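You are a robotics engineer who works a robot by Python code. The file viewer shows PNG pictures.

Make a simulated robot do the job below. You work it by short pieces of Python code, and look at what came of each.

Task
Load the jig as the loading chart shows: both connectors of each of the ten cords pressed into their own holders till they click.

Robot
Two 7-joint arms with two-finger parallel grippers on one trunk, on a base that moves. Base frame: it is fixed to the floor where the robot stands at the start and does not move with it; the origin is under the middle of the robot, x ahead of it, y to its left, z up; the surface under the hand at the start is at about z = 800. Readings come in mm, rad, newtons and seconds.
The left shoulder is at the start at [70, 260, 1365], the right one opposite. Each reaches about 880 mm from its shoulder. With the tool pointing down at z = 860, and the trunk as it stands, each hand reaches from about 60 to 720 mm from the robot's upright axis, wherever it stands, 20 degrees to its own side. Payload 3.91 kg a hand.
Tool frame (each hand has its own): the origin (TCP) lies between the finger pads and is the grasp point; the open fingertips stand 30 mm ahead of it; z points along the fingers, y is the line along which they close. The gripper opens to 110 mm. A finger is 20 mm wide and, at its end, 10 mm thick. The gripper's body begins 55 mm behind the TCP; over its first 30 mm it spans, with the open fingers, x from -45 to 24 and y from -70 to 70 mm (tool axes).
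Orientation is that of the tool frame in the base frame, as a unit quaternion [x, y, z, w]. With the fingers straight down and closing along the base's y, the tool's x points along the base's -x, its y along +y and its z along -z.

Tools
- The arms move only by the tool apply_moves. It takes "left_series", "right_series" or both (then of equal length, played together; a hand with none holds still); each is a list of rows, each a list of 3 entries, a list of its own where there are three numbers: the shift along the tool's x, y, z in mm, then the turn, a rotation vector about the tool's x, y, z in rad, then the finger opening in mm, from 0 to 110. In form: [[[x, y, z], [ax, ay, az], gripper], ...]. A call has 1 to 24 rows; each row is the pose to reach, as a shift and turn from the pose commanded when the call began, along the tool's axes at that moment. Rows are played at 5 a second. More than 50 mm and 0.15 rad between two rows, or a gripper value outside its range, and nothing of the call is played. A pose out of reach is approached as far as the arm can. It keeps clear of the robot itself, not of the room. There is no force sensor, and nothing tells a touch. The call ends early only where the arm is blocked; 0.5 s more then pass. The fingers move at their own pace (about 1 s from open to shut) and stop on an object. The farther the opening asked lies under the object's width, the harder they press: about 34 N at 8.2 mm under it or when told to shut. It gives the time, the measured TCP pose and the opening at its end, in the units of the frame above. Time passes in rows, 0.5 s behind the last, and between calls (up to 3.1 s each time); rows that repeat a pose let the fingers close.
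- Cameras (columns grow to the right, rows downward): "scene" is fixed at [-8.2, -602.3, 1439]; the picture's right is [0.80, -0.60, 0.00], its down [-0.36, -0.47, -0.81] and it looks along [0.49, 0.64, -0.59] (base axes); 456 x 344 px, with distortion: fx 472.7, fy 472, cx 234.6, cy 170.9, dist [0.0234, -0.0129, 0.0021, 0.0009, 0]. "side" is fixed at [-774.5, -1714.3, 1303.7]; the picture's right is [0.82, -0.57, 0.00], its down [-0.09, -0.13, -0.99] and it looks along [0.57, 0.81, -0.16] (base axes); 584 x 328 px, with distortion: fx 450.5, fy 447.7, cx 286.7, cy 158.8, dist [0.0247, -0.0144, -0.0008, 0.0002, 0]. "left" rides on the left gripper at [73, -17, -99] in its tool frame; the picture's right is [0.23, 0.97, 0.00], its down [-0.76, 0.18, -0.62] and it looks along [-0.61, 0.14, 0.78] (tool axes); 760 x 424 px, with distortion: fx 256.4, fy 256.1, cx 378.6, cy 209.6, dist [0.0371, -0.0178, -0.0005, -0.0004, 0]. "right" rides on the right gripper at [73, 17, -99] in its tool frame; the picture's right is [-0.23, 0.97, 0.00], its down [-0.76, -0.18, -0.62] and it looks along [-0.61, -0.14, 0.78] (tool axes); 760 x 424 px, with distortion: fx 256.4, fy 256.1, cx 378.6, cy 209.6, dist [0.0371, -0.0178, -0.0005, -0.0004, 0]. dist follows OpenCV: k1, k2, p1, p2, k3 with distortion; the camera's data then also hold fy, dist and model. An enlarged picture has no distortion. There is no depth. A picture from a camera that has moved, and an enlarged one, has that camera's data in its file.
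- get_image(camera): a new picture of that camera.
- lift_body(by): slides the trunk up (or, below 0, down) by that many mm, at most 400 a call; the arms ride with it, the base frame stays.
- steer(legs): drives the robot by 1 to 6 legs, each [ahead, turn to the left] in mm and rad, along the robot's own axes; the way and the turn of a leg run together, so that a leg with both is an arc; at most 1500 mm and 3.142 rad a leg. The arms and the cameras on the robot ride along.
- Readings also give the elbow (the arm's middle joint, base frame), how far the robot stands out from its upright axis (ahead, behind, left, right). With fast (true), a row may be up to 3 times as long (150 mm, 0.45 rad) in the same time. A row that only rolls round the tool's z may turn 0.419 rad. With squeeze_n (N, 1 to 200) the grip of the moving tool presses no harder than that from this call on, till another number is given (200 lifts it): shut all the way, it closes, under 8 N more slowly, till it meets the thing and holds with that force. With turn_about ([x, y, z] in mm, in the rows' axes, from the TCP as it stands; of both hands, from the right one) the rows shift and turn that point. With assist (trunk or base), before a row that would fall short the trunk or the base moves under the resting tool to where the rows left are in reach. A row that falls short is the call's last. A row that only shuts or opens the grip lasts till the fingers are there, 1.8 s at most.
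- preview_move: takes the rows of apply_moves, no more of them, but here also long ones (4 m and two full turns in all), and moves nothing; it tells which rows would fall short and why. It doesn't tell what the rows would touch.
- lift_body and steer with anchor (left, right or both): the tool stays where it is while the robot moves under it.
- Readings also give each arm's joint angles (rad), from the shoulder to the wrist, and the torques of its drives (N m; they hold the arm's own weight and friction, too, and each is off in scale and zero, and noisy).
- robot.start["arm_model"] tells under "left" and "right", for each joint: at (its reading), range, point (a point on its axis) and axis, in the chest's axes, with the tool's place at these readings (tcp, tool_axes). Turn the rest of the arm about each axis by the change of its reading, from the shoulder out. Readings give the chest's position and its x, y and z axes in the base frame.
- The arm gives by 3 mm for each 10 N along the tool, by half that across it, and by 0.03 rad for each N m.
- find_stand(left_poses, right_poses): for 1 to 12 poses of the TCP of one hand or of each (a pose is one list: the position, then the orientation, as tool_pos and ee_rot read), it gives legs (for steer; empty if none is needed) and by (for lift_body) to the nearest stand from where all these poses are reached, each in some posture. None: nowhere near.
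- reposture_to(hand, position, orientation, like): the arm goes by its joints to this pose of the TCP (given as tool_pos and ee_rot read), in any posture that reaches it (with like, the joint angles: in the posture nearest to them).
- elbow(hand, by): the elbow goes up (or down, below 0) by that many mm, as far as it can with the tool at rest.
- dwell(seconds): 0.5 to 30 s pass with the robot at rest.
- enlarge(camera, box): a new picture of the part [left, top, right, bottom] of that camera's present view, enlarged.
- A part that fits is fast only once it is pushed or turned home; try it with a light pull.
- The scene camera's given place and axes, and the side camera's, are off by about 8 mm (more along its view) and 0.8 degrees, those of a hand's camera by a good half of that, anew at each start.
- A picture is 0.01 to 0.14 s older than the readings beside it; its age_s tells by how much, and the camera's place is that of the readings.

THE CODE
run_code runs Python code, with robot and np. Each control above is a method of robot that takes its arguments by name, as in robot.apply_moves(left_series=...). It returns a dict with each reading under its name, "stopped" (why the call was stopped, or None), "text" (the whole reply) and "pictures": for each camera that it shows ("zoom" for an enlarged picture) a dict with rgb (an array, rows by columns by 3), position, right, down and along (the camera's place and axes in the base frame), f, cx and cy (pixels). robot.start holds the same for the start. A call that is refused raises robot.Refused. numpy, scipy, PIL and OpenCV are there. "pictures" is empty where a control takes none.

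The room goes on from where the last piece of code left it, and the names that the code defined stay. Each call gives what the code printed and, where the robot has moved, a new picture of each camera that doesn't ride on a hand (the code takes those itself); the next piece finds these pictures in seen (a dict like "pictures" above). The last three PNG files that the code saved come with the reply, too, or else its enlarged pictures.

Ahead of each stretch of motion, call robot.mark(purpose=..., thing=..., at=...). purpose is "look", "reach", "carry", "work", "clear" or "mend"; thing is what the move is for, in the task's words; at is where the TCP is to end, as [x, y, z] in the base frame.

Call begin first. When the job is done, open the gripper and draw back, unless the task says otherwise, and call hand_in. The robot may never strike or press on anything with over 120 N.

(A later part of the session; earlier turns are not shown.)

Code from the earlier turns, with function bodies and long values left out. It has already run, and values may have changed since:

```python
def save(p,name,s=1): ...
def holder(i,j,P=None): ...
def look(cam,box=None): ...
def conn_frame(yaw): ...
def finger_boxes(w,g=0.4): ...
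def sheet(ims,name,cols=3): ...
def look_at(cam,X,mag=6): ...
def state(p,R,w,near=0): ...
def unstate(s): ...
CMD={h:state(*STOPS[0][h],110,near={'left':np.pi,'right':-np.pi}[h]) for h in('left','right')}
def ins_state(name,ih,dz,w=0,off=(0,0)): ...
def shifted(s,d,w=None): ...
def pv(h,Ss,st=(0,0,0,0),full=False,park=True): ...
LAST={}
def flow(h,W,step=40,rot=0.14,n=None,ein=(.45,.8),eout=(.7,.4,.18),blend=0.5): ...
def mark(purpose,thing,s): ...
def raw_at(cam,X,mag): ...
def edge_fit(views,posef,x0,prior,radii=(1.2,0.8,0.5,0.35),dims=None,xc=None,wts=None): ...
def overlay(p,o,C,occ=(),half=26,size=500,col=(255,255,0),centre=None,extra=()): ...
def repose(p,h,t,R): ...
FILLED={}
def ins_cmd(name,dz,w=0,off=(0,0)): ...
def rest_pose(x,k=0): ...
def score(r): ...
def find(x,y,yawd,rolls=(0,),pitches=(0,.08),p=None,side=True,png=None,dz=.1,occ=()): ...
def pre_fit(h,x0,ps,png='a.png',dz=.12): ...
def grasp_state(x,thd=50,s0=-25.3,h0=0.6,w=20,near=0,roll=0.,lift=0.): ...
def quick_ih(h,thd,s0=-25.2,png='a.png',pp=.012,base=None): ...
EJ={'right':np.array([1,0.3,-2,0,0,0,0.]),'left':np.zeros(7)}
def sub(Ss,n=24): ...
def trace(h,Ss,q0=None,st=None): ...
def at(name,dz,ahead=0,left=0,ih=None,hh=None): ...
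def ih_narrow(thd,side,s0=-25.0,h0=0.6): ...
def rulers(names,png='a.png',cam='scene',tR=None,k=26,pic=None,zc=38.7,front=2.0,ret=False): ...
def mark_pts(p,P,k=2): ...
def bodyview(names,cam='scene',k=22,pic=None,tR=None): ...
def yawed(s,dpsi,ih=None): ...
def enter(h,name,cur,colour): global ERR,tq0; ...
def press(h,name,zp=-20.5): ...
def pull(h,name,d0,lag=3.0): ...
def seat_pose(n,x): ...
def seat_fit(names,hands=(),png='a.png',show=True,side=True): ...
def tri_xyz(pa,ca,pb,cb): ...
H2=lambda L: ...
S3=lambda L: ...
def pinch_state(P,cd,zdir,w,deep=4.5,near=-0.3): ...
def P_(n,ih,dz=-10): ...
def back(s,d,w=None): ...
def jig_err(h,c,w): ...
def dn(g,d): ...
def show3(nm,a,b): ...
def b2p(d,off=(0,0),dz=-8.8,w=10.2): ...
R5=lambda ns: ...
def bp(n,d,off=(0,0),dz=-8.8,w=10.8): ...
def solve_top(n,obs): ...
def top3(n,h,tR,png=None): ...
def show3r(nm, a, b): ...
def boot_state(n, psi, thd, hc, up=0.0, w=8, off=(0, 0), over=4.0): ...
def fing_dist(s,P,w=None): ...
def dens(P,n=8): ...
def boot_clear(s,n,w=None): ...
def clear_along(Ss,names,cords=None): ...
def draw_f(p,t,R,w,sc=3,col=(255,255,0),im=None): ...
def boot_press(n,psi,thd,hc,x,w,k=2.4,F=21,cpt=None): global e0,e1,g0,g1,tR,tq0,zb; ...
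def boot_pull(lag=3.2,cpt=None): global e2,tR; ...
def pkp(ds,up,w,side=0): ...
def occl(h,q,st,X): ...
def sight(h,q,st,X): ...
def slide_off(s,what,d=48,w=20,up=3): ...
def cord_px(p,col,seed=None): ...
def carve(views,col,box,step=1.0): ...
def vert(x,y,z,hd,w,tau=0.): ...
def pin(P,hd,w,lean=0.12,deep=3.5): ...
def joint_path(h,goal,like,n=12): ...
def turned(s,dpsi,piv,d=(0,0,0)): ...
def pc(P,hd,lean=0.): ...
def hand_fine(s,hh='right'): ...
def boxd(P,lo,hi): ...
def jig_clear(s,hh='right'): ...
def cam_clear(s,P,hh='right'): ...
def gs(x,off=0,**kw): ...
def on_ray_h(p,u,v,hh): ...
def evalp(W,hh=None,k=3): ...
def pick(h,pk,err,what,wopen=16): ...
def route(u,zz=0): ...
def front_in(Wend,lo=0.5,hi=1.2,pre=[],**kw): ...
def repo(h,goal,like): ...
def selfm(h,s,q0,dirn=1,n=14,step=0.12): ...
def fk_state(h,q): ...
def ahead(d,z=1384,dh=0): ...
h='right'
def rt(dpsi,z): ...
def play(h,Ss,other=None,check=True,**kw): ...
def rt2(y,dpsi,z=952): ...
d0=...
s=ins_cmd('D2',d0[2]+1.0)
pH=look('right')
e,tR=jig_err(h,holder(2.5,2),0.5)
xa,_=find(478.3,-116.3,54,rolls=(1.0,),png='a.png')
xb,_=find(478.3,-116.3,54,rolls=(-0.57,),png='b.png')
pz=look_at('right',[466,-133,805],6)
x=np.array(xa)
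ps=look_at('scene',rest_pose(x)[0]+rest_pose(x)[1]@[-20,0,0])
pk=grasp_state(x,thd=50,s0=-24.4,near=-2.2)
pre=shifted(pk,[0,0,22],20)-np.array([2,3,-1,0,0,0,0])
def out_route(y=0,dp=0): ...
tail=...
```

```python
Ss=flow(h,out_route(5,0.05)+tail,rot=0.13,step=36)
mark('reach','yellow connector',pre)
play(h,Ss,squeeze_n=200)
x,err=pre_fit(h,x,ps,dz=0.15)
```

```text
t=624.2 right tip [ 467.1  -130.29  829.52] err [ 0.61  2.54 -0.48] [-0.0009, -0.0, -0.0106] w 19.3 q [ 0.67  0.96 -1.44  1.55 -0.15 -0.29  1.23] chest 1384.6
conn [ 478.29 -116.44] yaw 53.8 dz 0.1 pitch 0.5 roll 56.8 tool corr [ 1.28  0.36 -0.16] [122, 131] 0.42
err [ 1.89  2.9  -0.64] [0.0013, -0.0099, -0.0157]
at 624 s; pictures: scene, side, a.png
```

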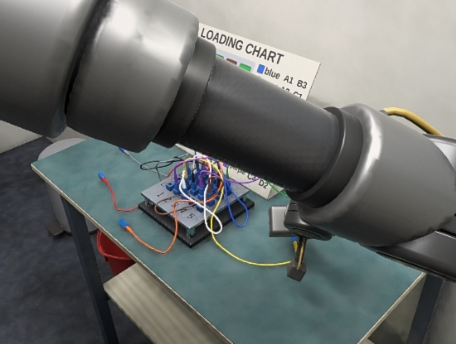

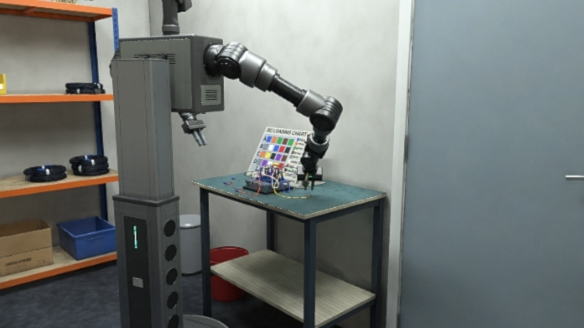

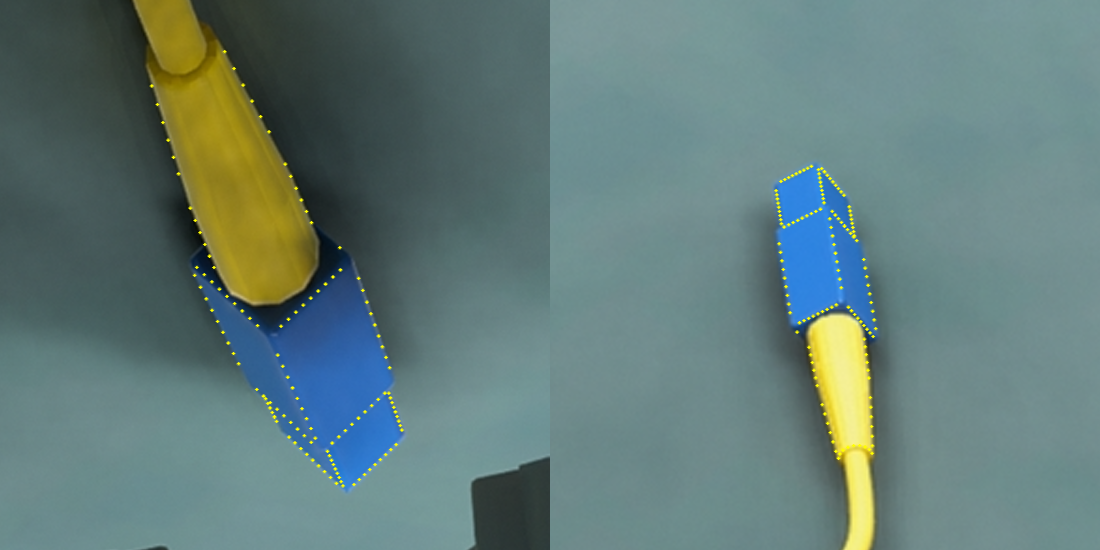

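```python
def lat(x): return conn_frame(x[2])[:,1]
def rs(x,L,z,w,err,s0=-24.3):
    s=grasp_state(x,thd=50,s0=s0,h0=0.6,near=CMD[h][3]);s=shifted(s,L*lat(x)+[0,0,z-0.6],w);s[:6]-=err[:6];return s
mark('reach','yellow connector',rs(x,3,0.6,11,err))
play(h,[rs(x,L,z,11,err) for L,z in((-1.5,20),(-3.8,16.5),(-3.8,14),(-2.8,12),(-1.7,10.8),(-1.7,10.8))],check=False)
x_,err2=pre_fit(h,x,ps,dz=0.15)
c=CMD[h]+err2;ref=rs(x_,0,0,11,np.zeros(7));d=(c-ref)[:3];print('L %.2f along %.2f z %.2f'%(d@lat(x_),d@conn_frame(x_[2])[:,0],d[2]))
```

```text
t=625.7 right tip [ 468.64 -129.95  817.13] err [ 0.68  3.8  -0.39] [0.0024, 0.0051, -0.0085] w 11.1 q [ 0.66  0.94 -1.44  1.51 -0.16 -0.3   1.22] chest 1384.6
conn [ 478.29 -116.42] yaw 53.8 dz 0.1 pitch 0.5 roll 57.0 tool corr [-0.1  -0.72  0.2 ] [100, 131] 0.31
err [ 0.57  3.09 -0.19] [0.0047, -0.001, -0.0101]
L -0.53 along -0.64 z 11.26
at 626 s; pictures: scene, side, a.png
```

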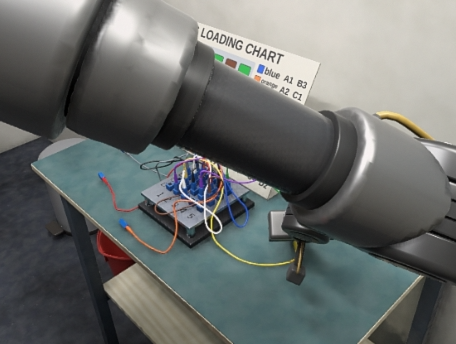

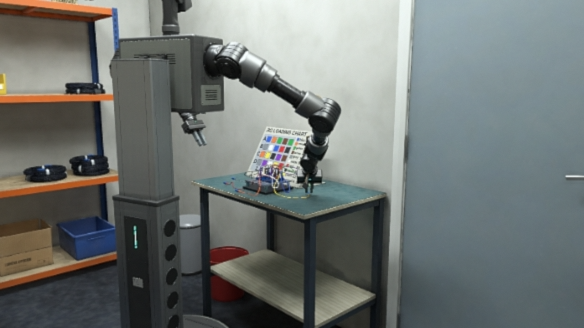

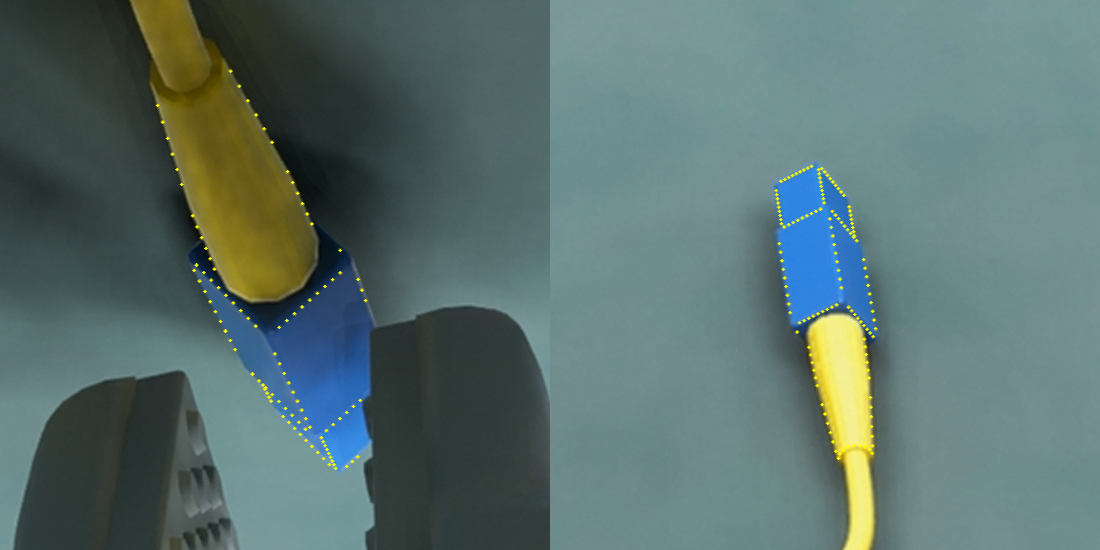

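```python
x=x_;err=err2
mark('work','yellow connector rolled flat between the fingers',rs(x,3,0.6,11,err))
play(h,[rs(x,L,z,11,err) for L,z in((-1.6,10.8),(-2.3,10.0),(-2.2,8.8),(-1.2,7.6),(0,6.2),(1.0,4.8))],check=False)
pz=look_at(h,rest_pose(x)[0]+rest_pose(x)[1]@[-24,0,0],5);save(pz,'a.png',1.6)
save(look_at('side',rest_pose(x)[0],6),'b.png',2)
```

```text
t=627.2 right tip [ 466.48 -129.32  810.53] err [-0.63  3.01 -0.53] [0.0041, 0.0051, -0.0052] w 11.1 q [ 0.65  0.92 -1.45  1.49 -0.13 -0.29  1.2 ] chest 1384.6
at 628 s; pictures: scene, side, a.png, b.png
```

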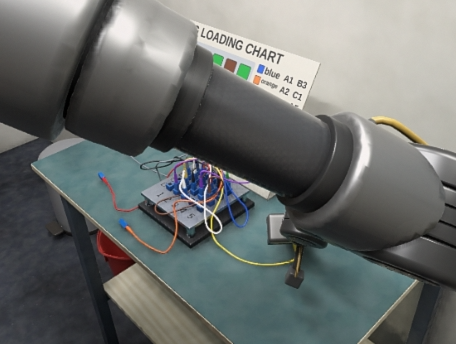

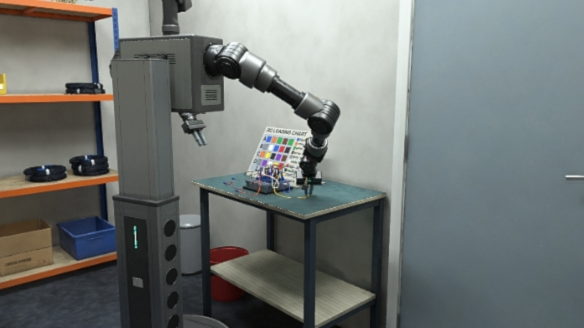

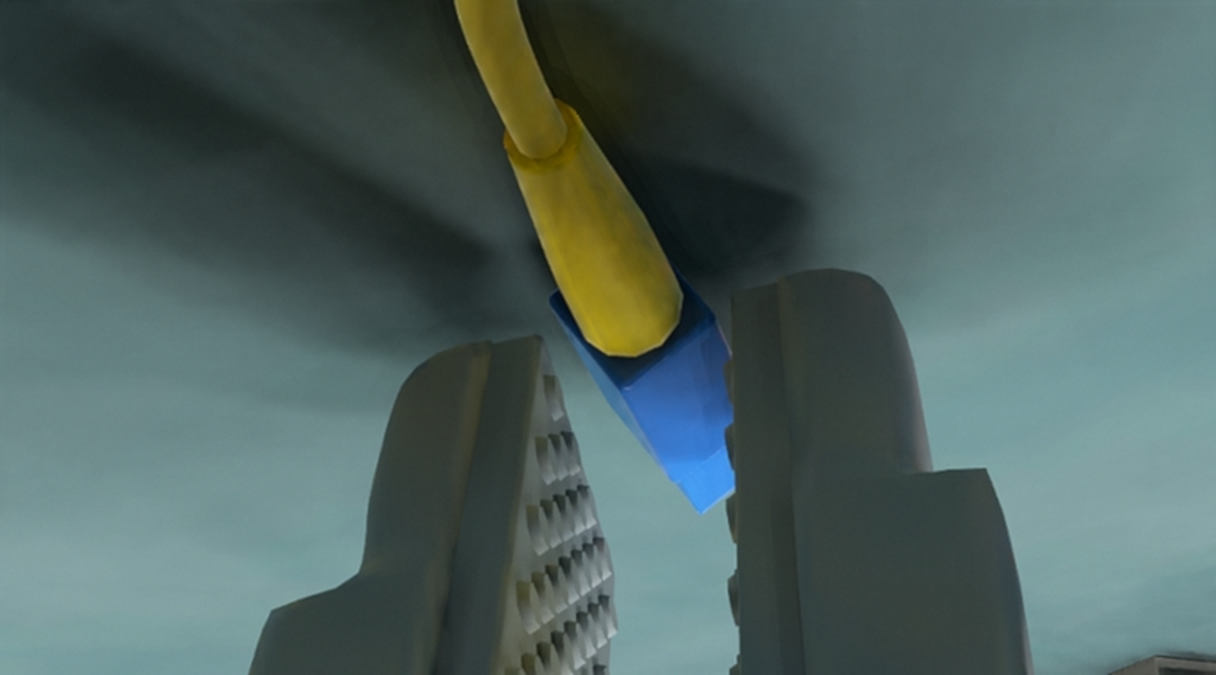

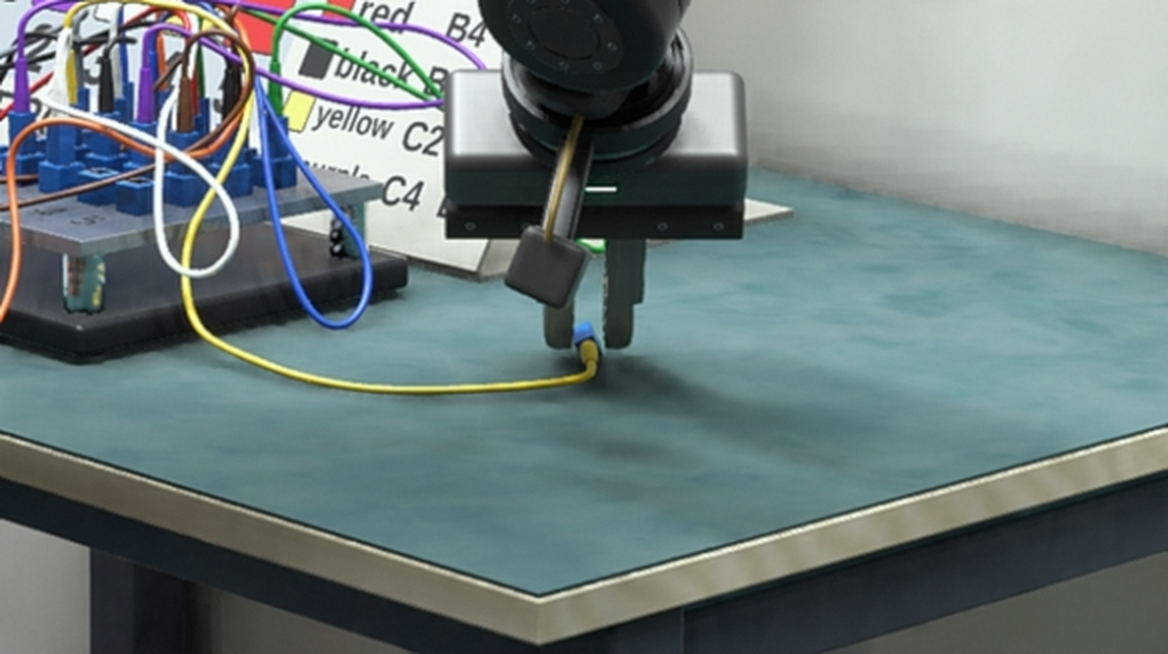

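```python
t0,R0_=unstate(CMD[h]+err+np.r_[-1.3,-0.8,-0.15,0,0,0,0])
ph=repose(raw_at(h,rest_pose(x)[0]+rest_pose(x)[1]@[-26,0,0],4.2),h,t0,R0_);oc=[(t0,R0_,finger_boxes(12,0.8))]
best=None
for dy in(0,.08,.16):
  for ro in(0.9,1.05,1.2):
    for dl in(-1,0.5,2):
        x1=np.array(x);x1[2]+=dy;x1[5]=ro;x1[:2]+=(dl+dy*25)*lat(x)[:2]
        r=edge_fit([(ph,oc)],rest_pose,x1,np.array([2,2,.1,.1,.05,.2]),radii=(1.2,.8,.5,.35,.25))
        if best is None or score(r)>score(best): best=r
xn=best[0];print(xn[:2],np.degrees(xn[[2,4,5]]),xn[3],best[2:])
sheet([overlay(ph,*rest_pose(xn),oc,half=22,size=700,centre=rest_pose(xn)[0]+rest_pose(xn)[1]@[-24,0,0])],'a.png')
c=state(t0,R0_,0,CMD[h][3]);ref=rs(xn,0,0,11,np.zeros(7));d=(c-ref);print('L %.2f along %.2f z %.2f'%(d[:3]@lat(xn),d[:3]@conn_frame(xn[2])[:,0],d[2]),d[3:6])
```

```text
[ 476.13 -116.47] [54.14 -0.01 62.15] 0.066733033259393 ([89], 0.3505376415235959)
L -0.05 along -0.07 z 4.59 [-0.    0.01  0.  ]
at 628 s; pictures: a.png
```

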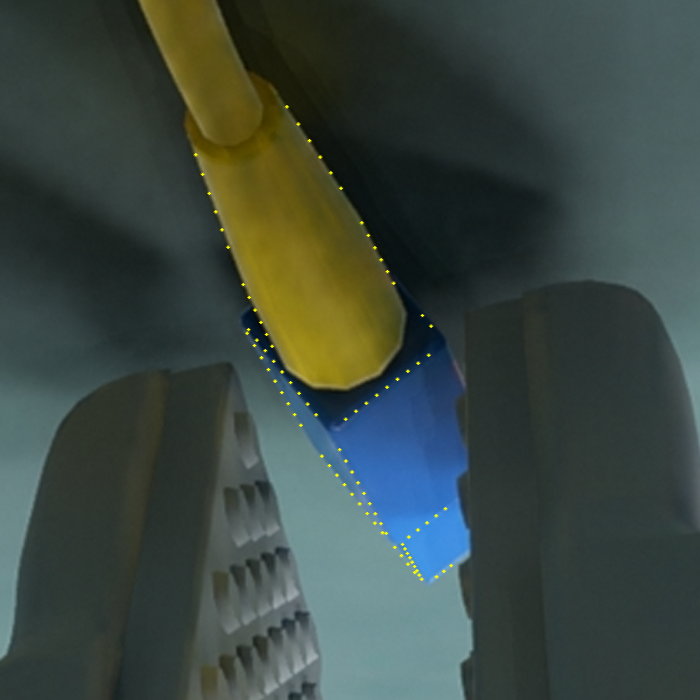

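```python
err3=c-CMD[h];err3[6]=0;x=np.array(xn)
mark('work','yellow connector rolled flat between the fingers',rs(x,2,0.6,11,err3))
play(h,[rs(x,L,z,11,err3) for L,z in((0.2,7),(0,10.5),(-2.5,13),(-5.2,13),(-4.8,11.5),(-4.3,10.6))],check=False)
x_,err2=pre_fit(h,x,None,dz=0.15)
c=CMD[h]+err2;ref=rs(x_,0,0,11,np.zeros(7));d=(c-ref)[:3];print('L %.2f along %.2f z %.2f'%(d@lat(x_),d@conn_frame(x_[2])[:,0],d[2]))
```

```text
t=629.3 right tip [ 470.72 -131.68  817.68] err [0.13 3.09 0.61] [-0.0006, 0.0044, -0.0031] w 11.1 q [ 0.65  0.94 -1.44  1.5  -0.13 -0.28  1.2 ] chest 1384.6
conn [ 476.34 -115.45] yaw 54.4 dz 0.1 pitch 0.6 roll 62.0 tool corr [-0.02 -0.08 -0.63] [81] 0.21
err [ 0.11  3.   -0.02] [-0.0006, 0.0045, -0.003]
L -4.91 along 0.05 z 10.99
at 629 s; pictures: scene, side, a.png
```

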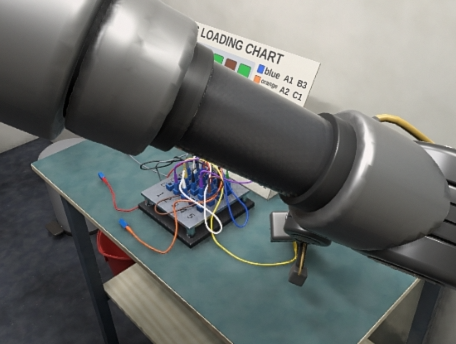

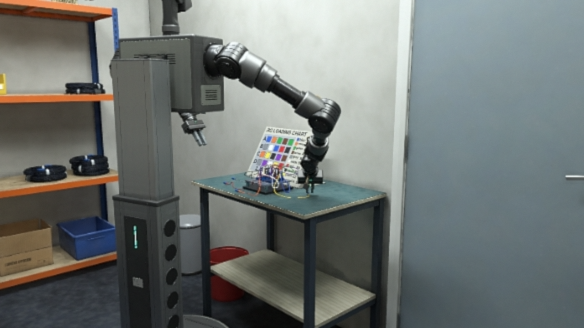

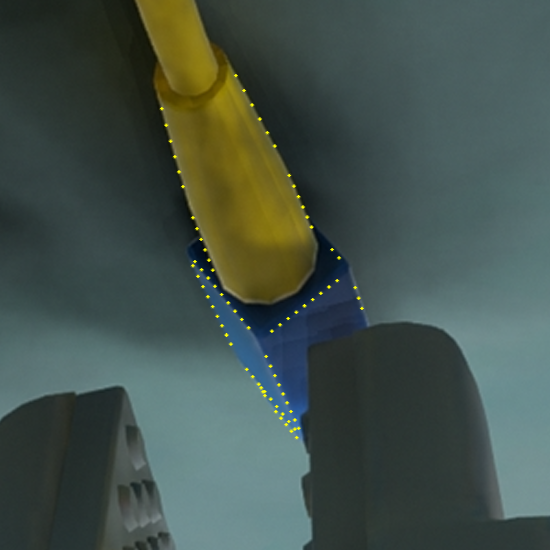

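```python
x=x_;err=err2
play(h,[rs(x,L,z,11,err) for L,z in((-4.7,10),(-4.3,8.8),(-3.5,7.7),(-2.3,6.8),(-1.0,5.8))],check=False)
def refit(x,rolls,dl=(-1,1,3,5),png='a.png'):
    t0,R0_=unstate(CMD[h]+err)
    ph=repose(raw_at(h,rest_pose(x)[0]+rest_pose(x)[1]@[-26,0,0],4.2),h,t0,R0_);oc=[(t0,R0_,finger_boxes(LAST[h+'_gripper_width']+2.5,0.8))]
    best=None
    for dy in(-.06,0,.06):
      for ro in rolls:
        for l in dl:
            x1=np.array(x);x1[2]+=dy;x1[5]=ro;x1[:2]+=(l+dy*25)*lat(x)[:2]
            r=edge_fit([(ph,oc)],rest_pose,x1,np.array([2,2,.1,.1,.05,.2]),radii=(1.2,.8,.5,.35,.25))
            if best is None or score(r)>score(best): best=r
    xn=best[0];print(xn[:2],np.degrees(xn[[2,4,5]]),xn[3],best[2:])
    sheet([overlay(ph,*rest_pose(xn),oc,half=22,size=700,centre=rest_pose(xn)[0]+rest_pose(xn)[1]@[-24,0,0])],png)
    d=CMD[h]+err-rs(xn,0,0,11,np.zeros(7));print('L %.2f along %.2f z %.2f'%(d[:3]@lat(xn),d[:3]@conn_frame(xn[2])[:,0],d[2]),d[3:6]);return xn
xn=refit(x,(0.2,0.5,0.8,1.1,1.4),dl=(-2,0.5,3))
```

```text
t=630.7 right tip [ 466.84 -129.09  810.61] err [-0.54  3.45 -1.28] [-0.001, 0.0002, -0.0048] w 11.1 q [ 0.64  0.93 -1.44  1.48 -0.13 -0.26  1.19] chest 1384.5
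[ 477.47 -115.96] [54.32 -0.04 59.84] 0.08986395715821398 ([107], 0.4185565727226129)
L 0.18 along -0.21 z 5.72 [0.   0.01 0.  ]
at 631 s; pictures: scene, side, a.png
```

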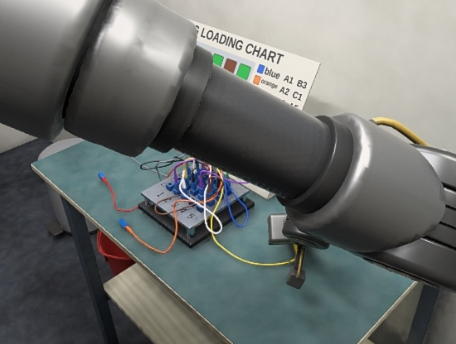

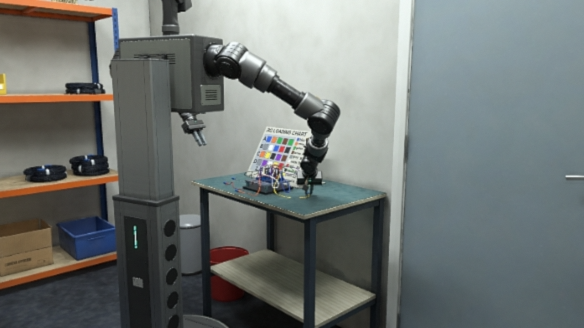

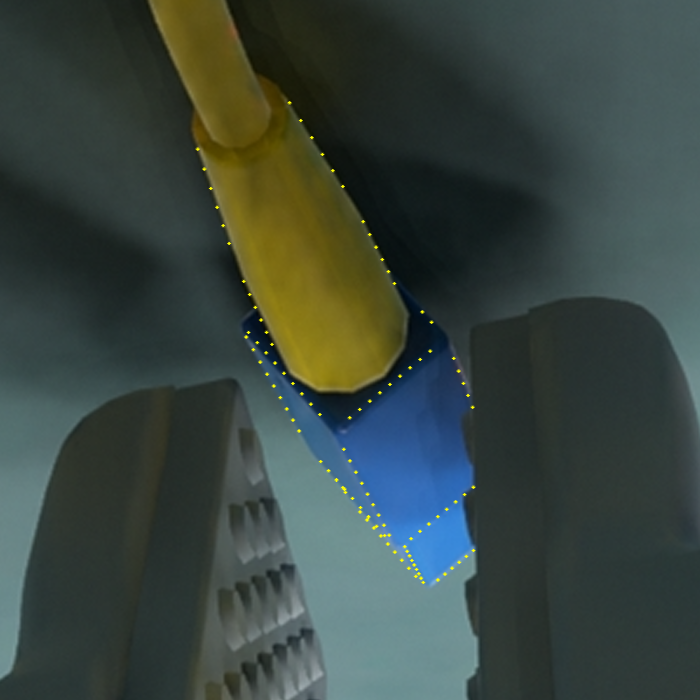

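```python
x=np.array(xn);err4=np.array(err);err4[2]-=1.2
GW=7.6
mark('reach','yellow connector',rs(x,-2.3,0.6,0,err4,-25.7))
play(h,[rs(x,L,z,w,err4,-25.7) for L,z,w in((-0.2,4.2,11),(-0.6,3.9,0),(-1.2,3.0,0),(-1.8,2.0,0),(-2.3,1.1,0),(-2.4,0.7,0))],check=False,squeeze_n=4)
pz=look_at(h,rest_pose(x)[0]+rest_pose(x)[1]@[-24,0,0],5);save(pz,'a.png',1.6)
```

```text
t=632.7 right tip [ 467.91 -130.75  808.29] err [-0.88  4.27  0.22] [0.0017, -0.001, -0.0068] w 7.8 q [ 0.63  0.92 -1.44  1.47 -0.11 -0.25  1.18] chest 1385.1
at 633 s; pictures: scene, side, a.png
```

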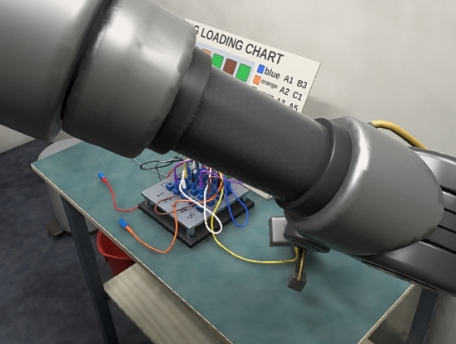

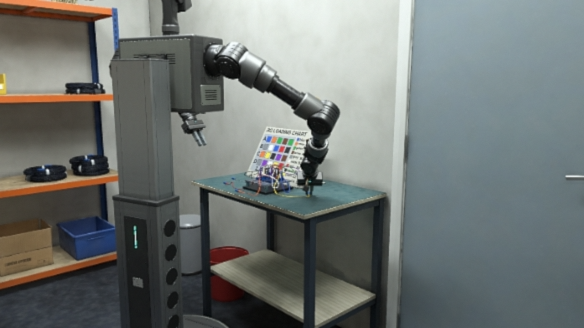

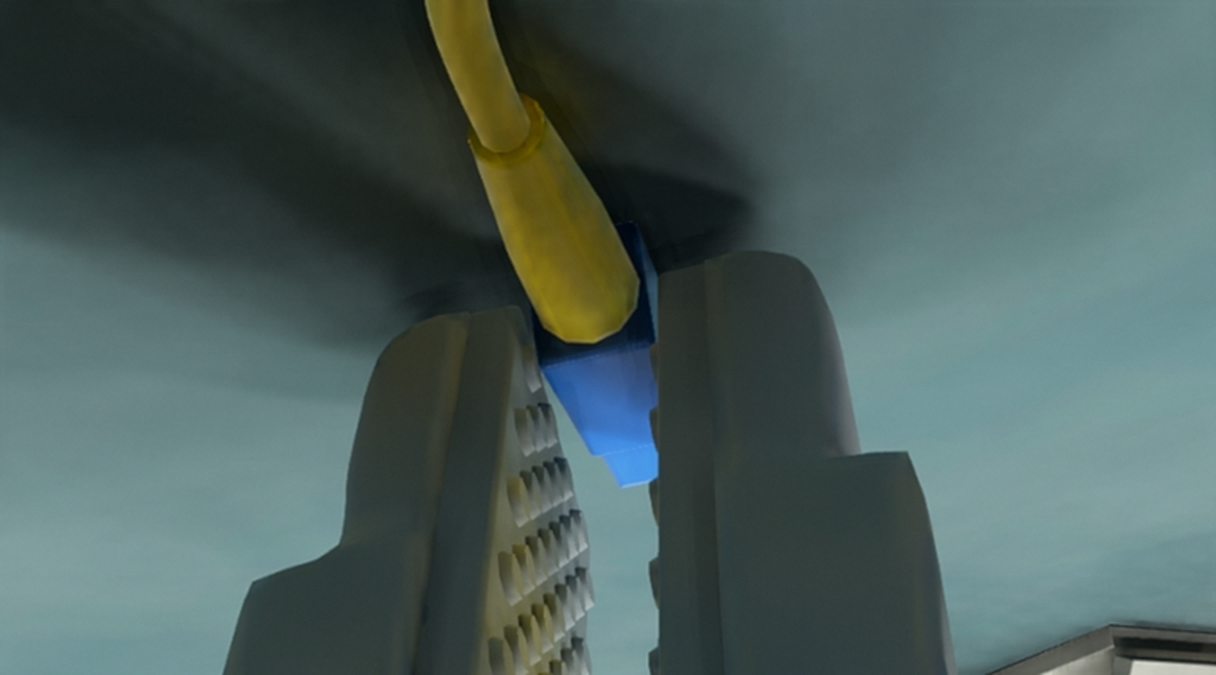

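```python
for sd in(1,-1): print(sd,np.round(ins_state('D4',ih_narrow(50,sd),0),2))
IH=quick_ih(h,50,s0=-26.5,png='a.png',base=ih_narrow(50,-1,-26.5,1.8))
```

```text
1 [347.21  36.3  875.95  -1.44   0.87   0.     0.  ]
-1 [347.9   31.06 875.95   1.7    0.87   0.     0.  ]
in hand [57] 0.28 slant 49.99 deg, finger corner s -26.14 h 3.40, nose y -0.02, yaw -0.10 roll -0.04
at 633 s; pictures: a.png
```

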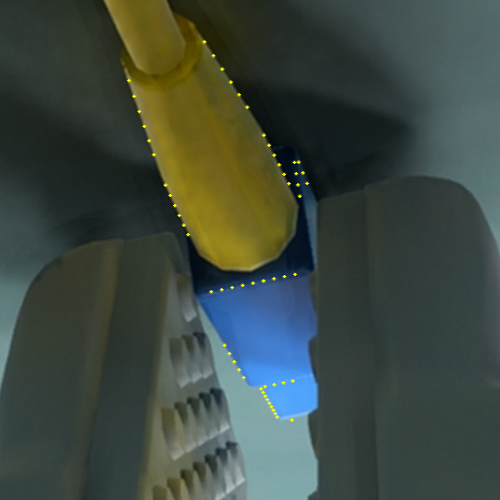

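```python
s=CMD[h].copy()
play(h,[dn(s,d) for d in(0.8,2.0,3.0,3.3)],check=False,squeeze_n=1)
IH=quick_ih(h,50,s0=-26.1,png='a.png',base=ih_narrow(50,-1,-26.1,1.0))
```

```text
t=633.8 right tip [ 466.93 -131.86  805.27] err [-1.85  3.15  0.5 ] [0.0037, -0.0021, -0.0116] w 7.8 q [ 0.63  0.92 -1.44  1.46 -0.11 -0.23  1.18] chest 1385.0
in hand [45] 0.22 slant 50.48 deg, finger corner s -26.13 h 0.16, nose y -0.04, yaw -0.03 roll -0.00
at 634 s; pictures: scene, side, a.png
```

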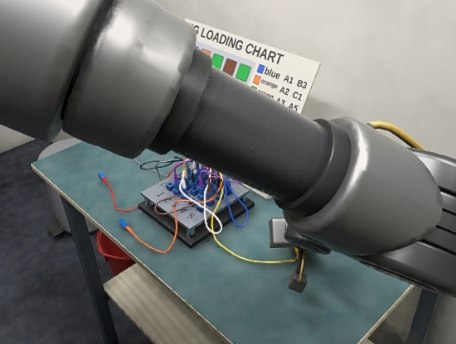

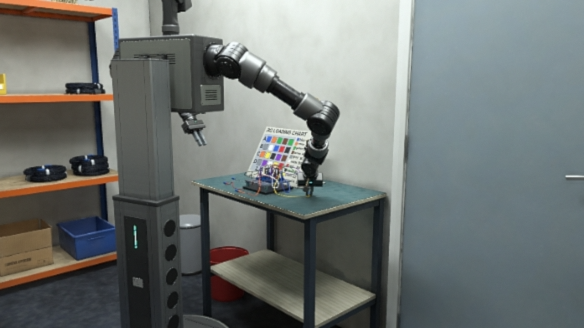

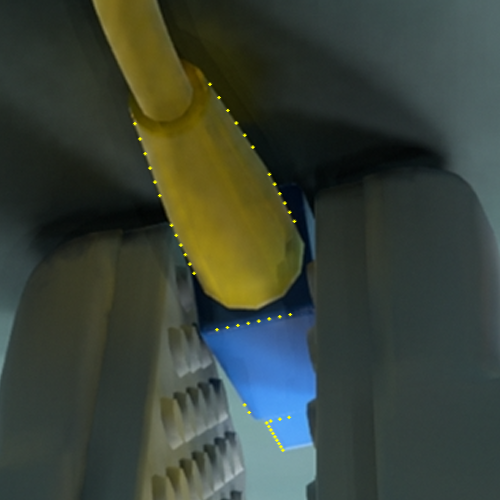

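```python
play(h,[CMD[h].copy()],check=False,squeeze_n=200)
IH=quick_ih(h,50,s0=-26.1,png='a.png',base=IH)
EJ['right']=np.array([2.5,3.2,0,0,0,0,0])
tg=at('D4',45,0,-4);print(np.round(tg,2))
W0=[shifted(CMD[h],[-4,-2,35])]+[np.r_[b,0,0.] for b in [[445,-128,930,-1.8,-0.5],[415,-120,1015,-0.6,-0.35],[375,-115,1025,0.8,-0.1],[352,-90,1005,1.5,0.35]]]
W1=[np.array([347,-30,970,1.68,0.75,0,0.]),at('D4',66,0,-12),tg]
Ss=evalp(W0+W1)
T=trace(h,Ss+[at('D4',z) for z in(30,15,0,-20)]);print(np.round(T[-4:],2))
```

```text
t=634.2 right tip [ 466.77 -130.42  804.9 ] err [-2.01  4.6   0.13] [-0.0035, -0.0037, -0.0105] w 6.8 q [ 0.62  0.92 -1.44  1.46 -0.1  -0.24  1.18] chest 1385.1
in hand [45] 0.17 slant 50.36 deg, finger corner s -26.28 h 0.21, nose y -0.03, yaw -0.02 roll 0.00
[345.88  24.34 922.19   1.7    0.88  -0.     0.  ]
36 ok q3 max -1.43 j5 min -1.41 j6 min -0.30 j2 min 0.68 end [ 1.01  0.84 -1.73  1.72 -0.25  0.02 -2.18]
[[ 0.64  0.95 -1.43  1.52 -0.13 -0.27  1.19]
 [ 0.92  1.05 -1.45  1.7  -0.61 -0.18  1.18]
 [ 1.12  1.01 -1.49  1.66 -0.91  0.01  0.93]
 [ 1.28  0.93 -1.56  1.6  -1.12  0.16  0.6 ]
 [ 1.4   0.83 -1.64  1.55 -1.28  0.22  0.27]
 [ 1.48  0.75 -1.72  1.58 -1.37  0.22 -0.03]
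 [ 1.53  0.7  -1.78  1.67 -1.4   0.15 -0.3 ]
 [ 1.56  0.69 -1.81  1.82 -1.39  0.03 -0.54]
 [ 1.56  0.73 -1.83  1.99 -1.31 -0.13 -0.82]
 [ 1.48  0.87 -1.8   2.1  -1.1  -0.29 -1.24]
 [ 1.28  0.99 -1.75  2.04 -0.69 -0.23 -1.83]
 [ 1.05  0.89 -1.73  1.78 -0.29  0.   -2.15]]
dq [0.11 0.06 0.03 0.11 0.19 0.1  0.2 ] chart 130 jig [[104, 83, 105], [204, 160, 85]]
[[ 0.99  0.81 -1.74  1.67 -0.23  0.03 -2.2   0.  ]
 [ 0.96  0.79 -1.74  1.63 -0.21  0.05 -2.22  0.  ]
 [ 0.94  0.77 -1.75  1.58 -0.19  0.07 -2.24  0.  ]
 [ 0.91  0.74 -1.75  1.52 -0.17  0.1  -2.26  0.  ]]
at 634 s; pictures: scene, side, a.png
```

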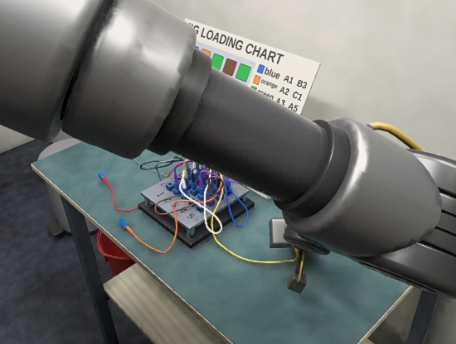

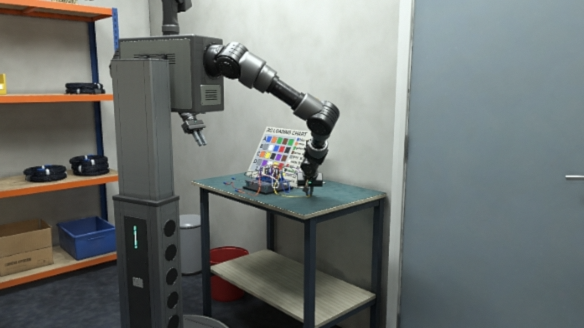

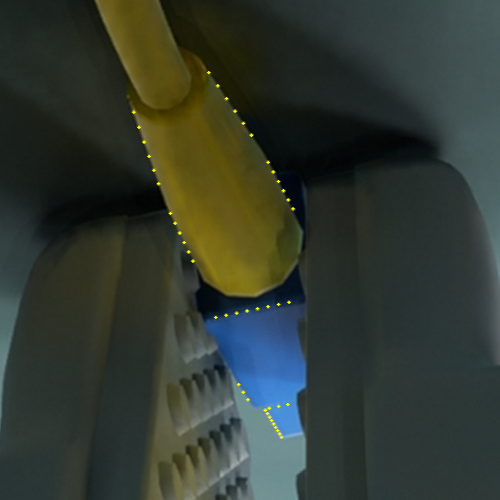

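```python
mark('carry','yellow connector to D4',tg)
play(h,flow(h,W0,eout=(.8,.45)))
save(look('right'),'a.png',2);save(look_at('scene',[370,-60,930],2.5),'b.png',2);save(look_at('side',[370,-60,940],4),'c.png',2)
```

```text
t=641.1 right tip [ 352.63  -86.46 1007.08] err [0.63 3.54 2.08] [0.0013, 0.01, 0.0074] w 6.6 q [ 1.58  0.92 -1.99  2.12 -0.84 -0.23 -1.51] chest 1383.5
at 641 s; pictures: scene, side, a.png, b.png, c.png
```

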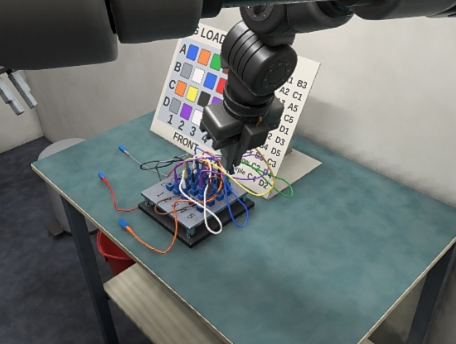

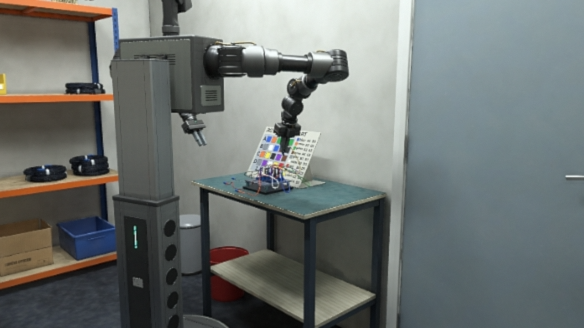

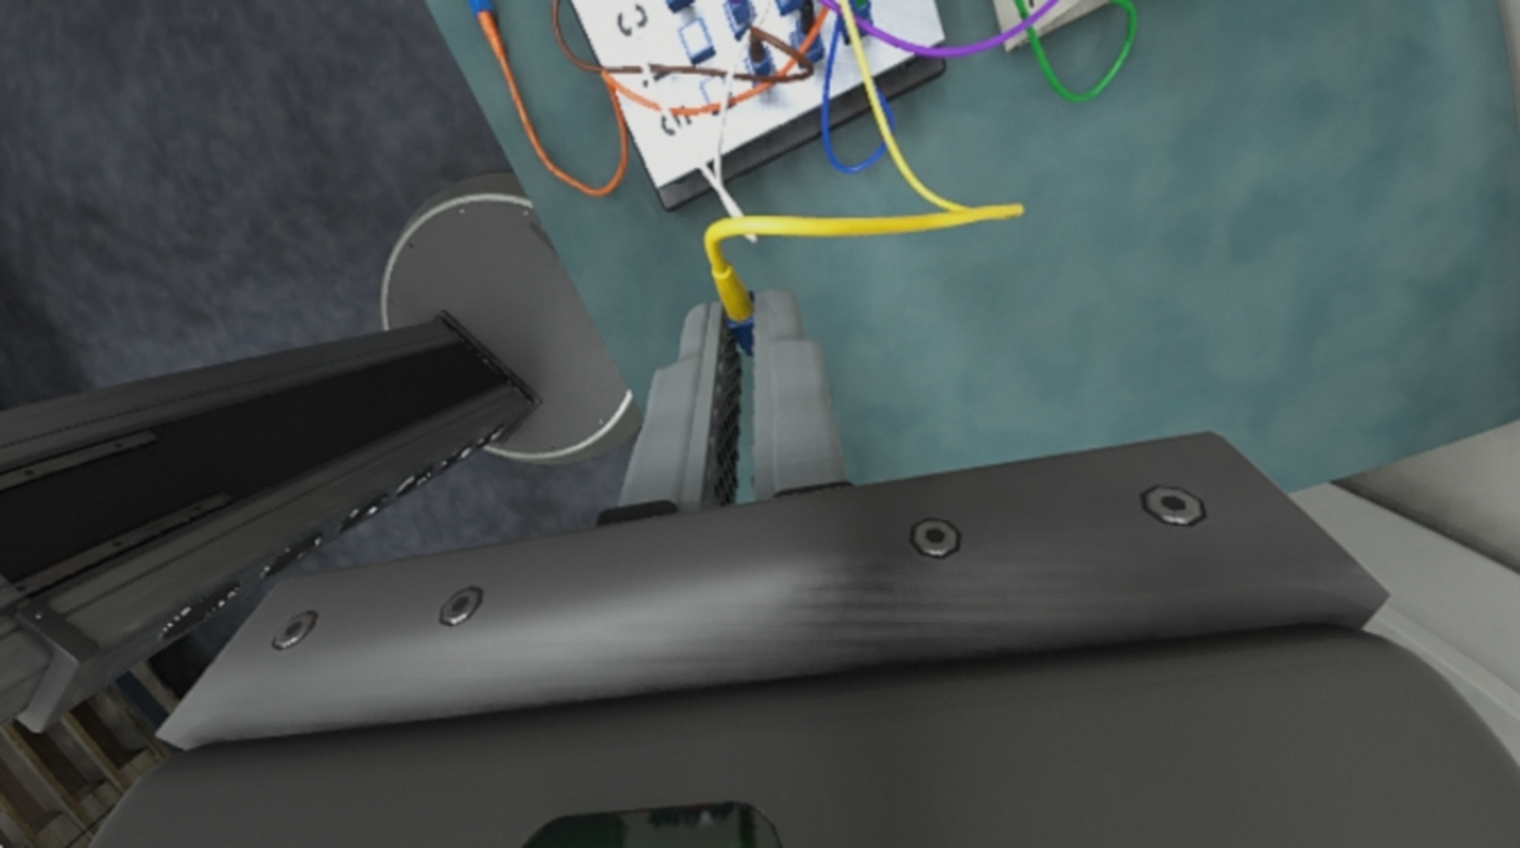

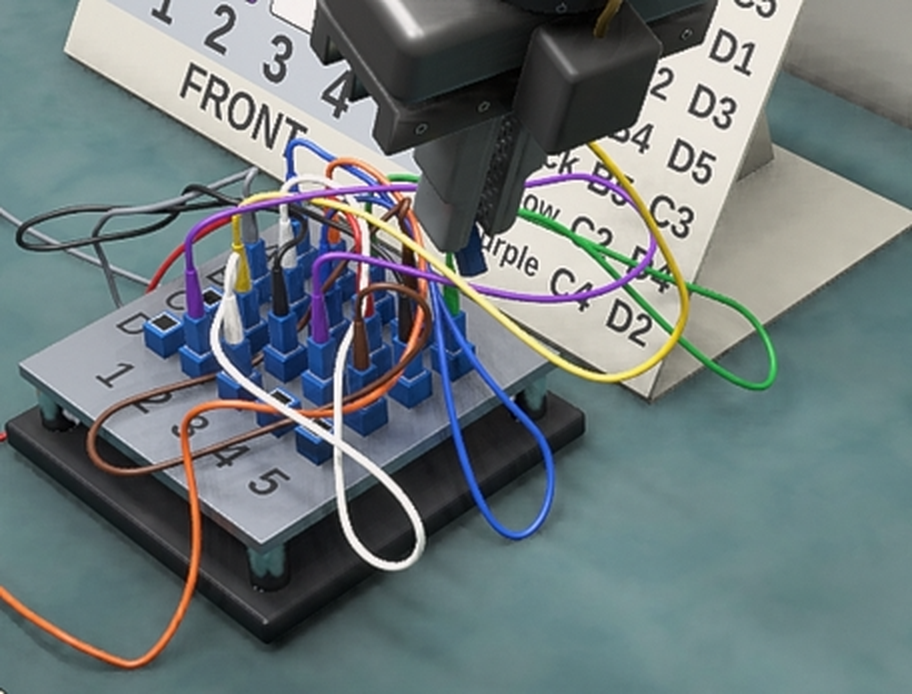

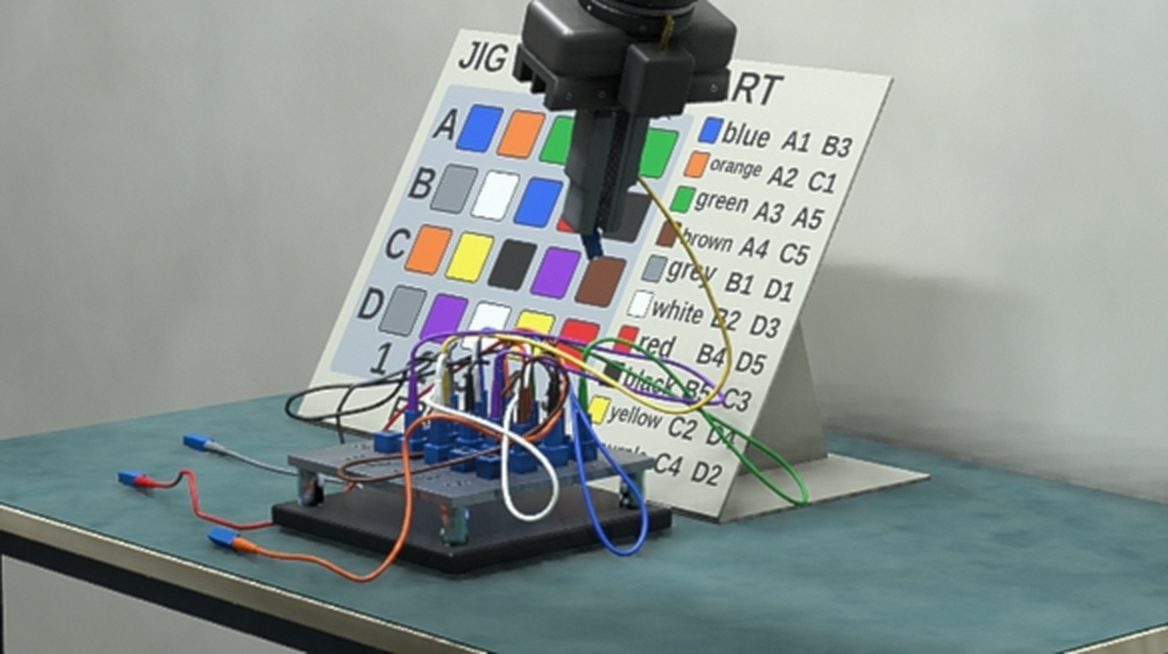

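```python
play(h,flow(h,W1))
e,tR=jig_err(h,holder(2.6,2.5),7.6);EJ[h]=e
save(look_at('right',holder(3,3)+[0,0,15],2.5),'a.png',2);save(look_at('scene',holder(3,3)+[0,0,20],5),'b.png',2.5);save(look_at('side',holder(3,3)+[0,0,30],6),'c.png',2.5)
```

```text
t=643.1 right tip [347.66  27.15 924.87] err [1.77 2.81 2.68] [0.0028, 0.0093, 0.0048] w 6.6 q [ 1.12  0.83 -1.92  1.72 -0.13  0.04 -2.12] chest 1385.4
jig fit [9] 0.22 err [0.78 1.48 1.52] [0.0028, 0.0087, 0.0053]
at 643 s; pictures: scene, side, a.png, b.png, c.png
```

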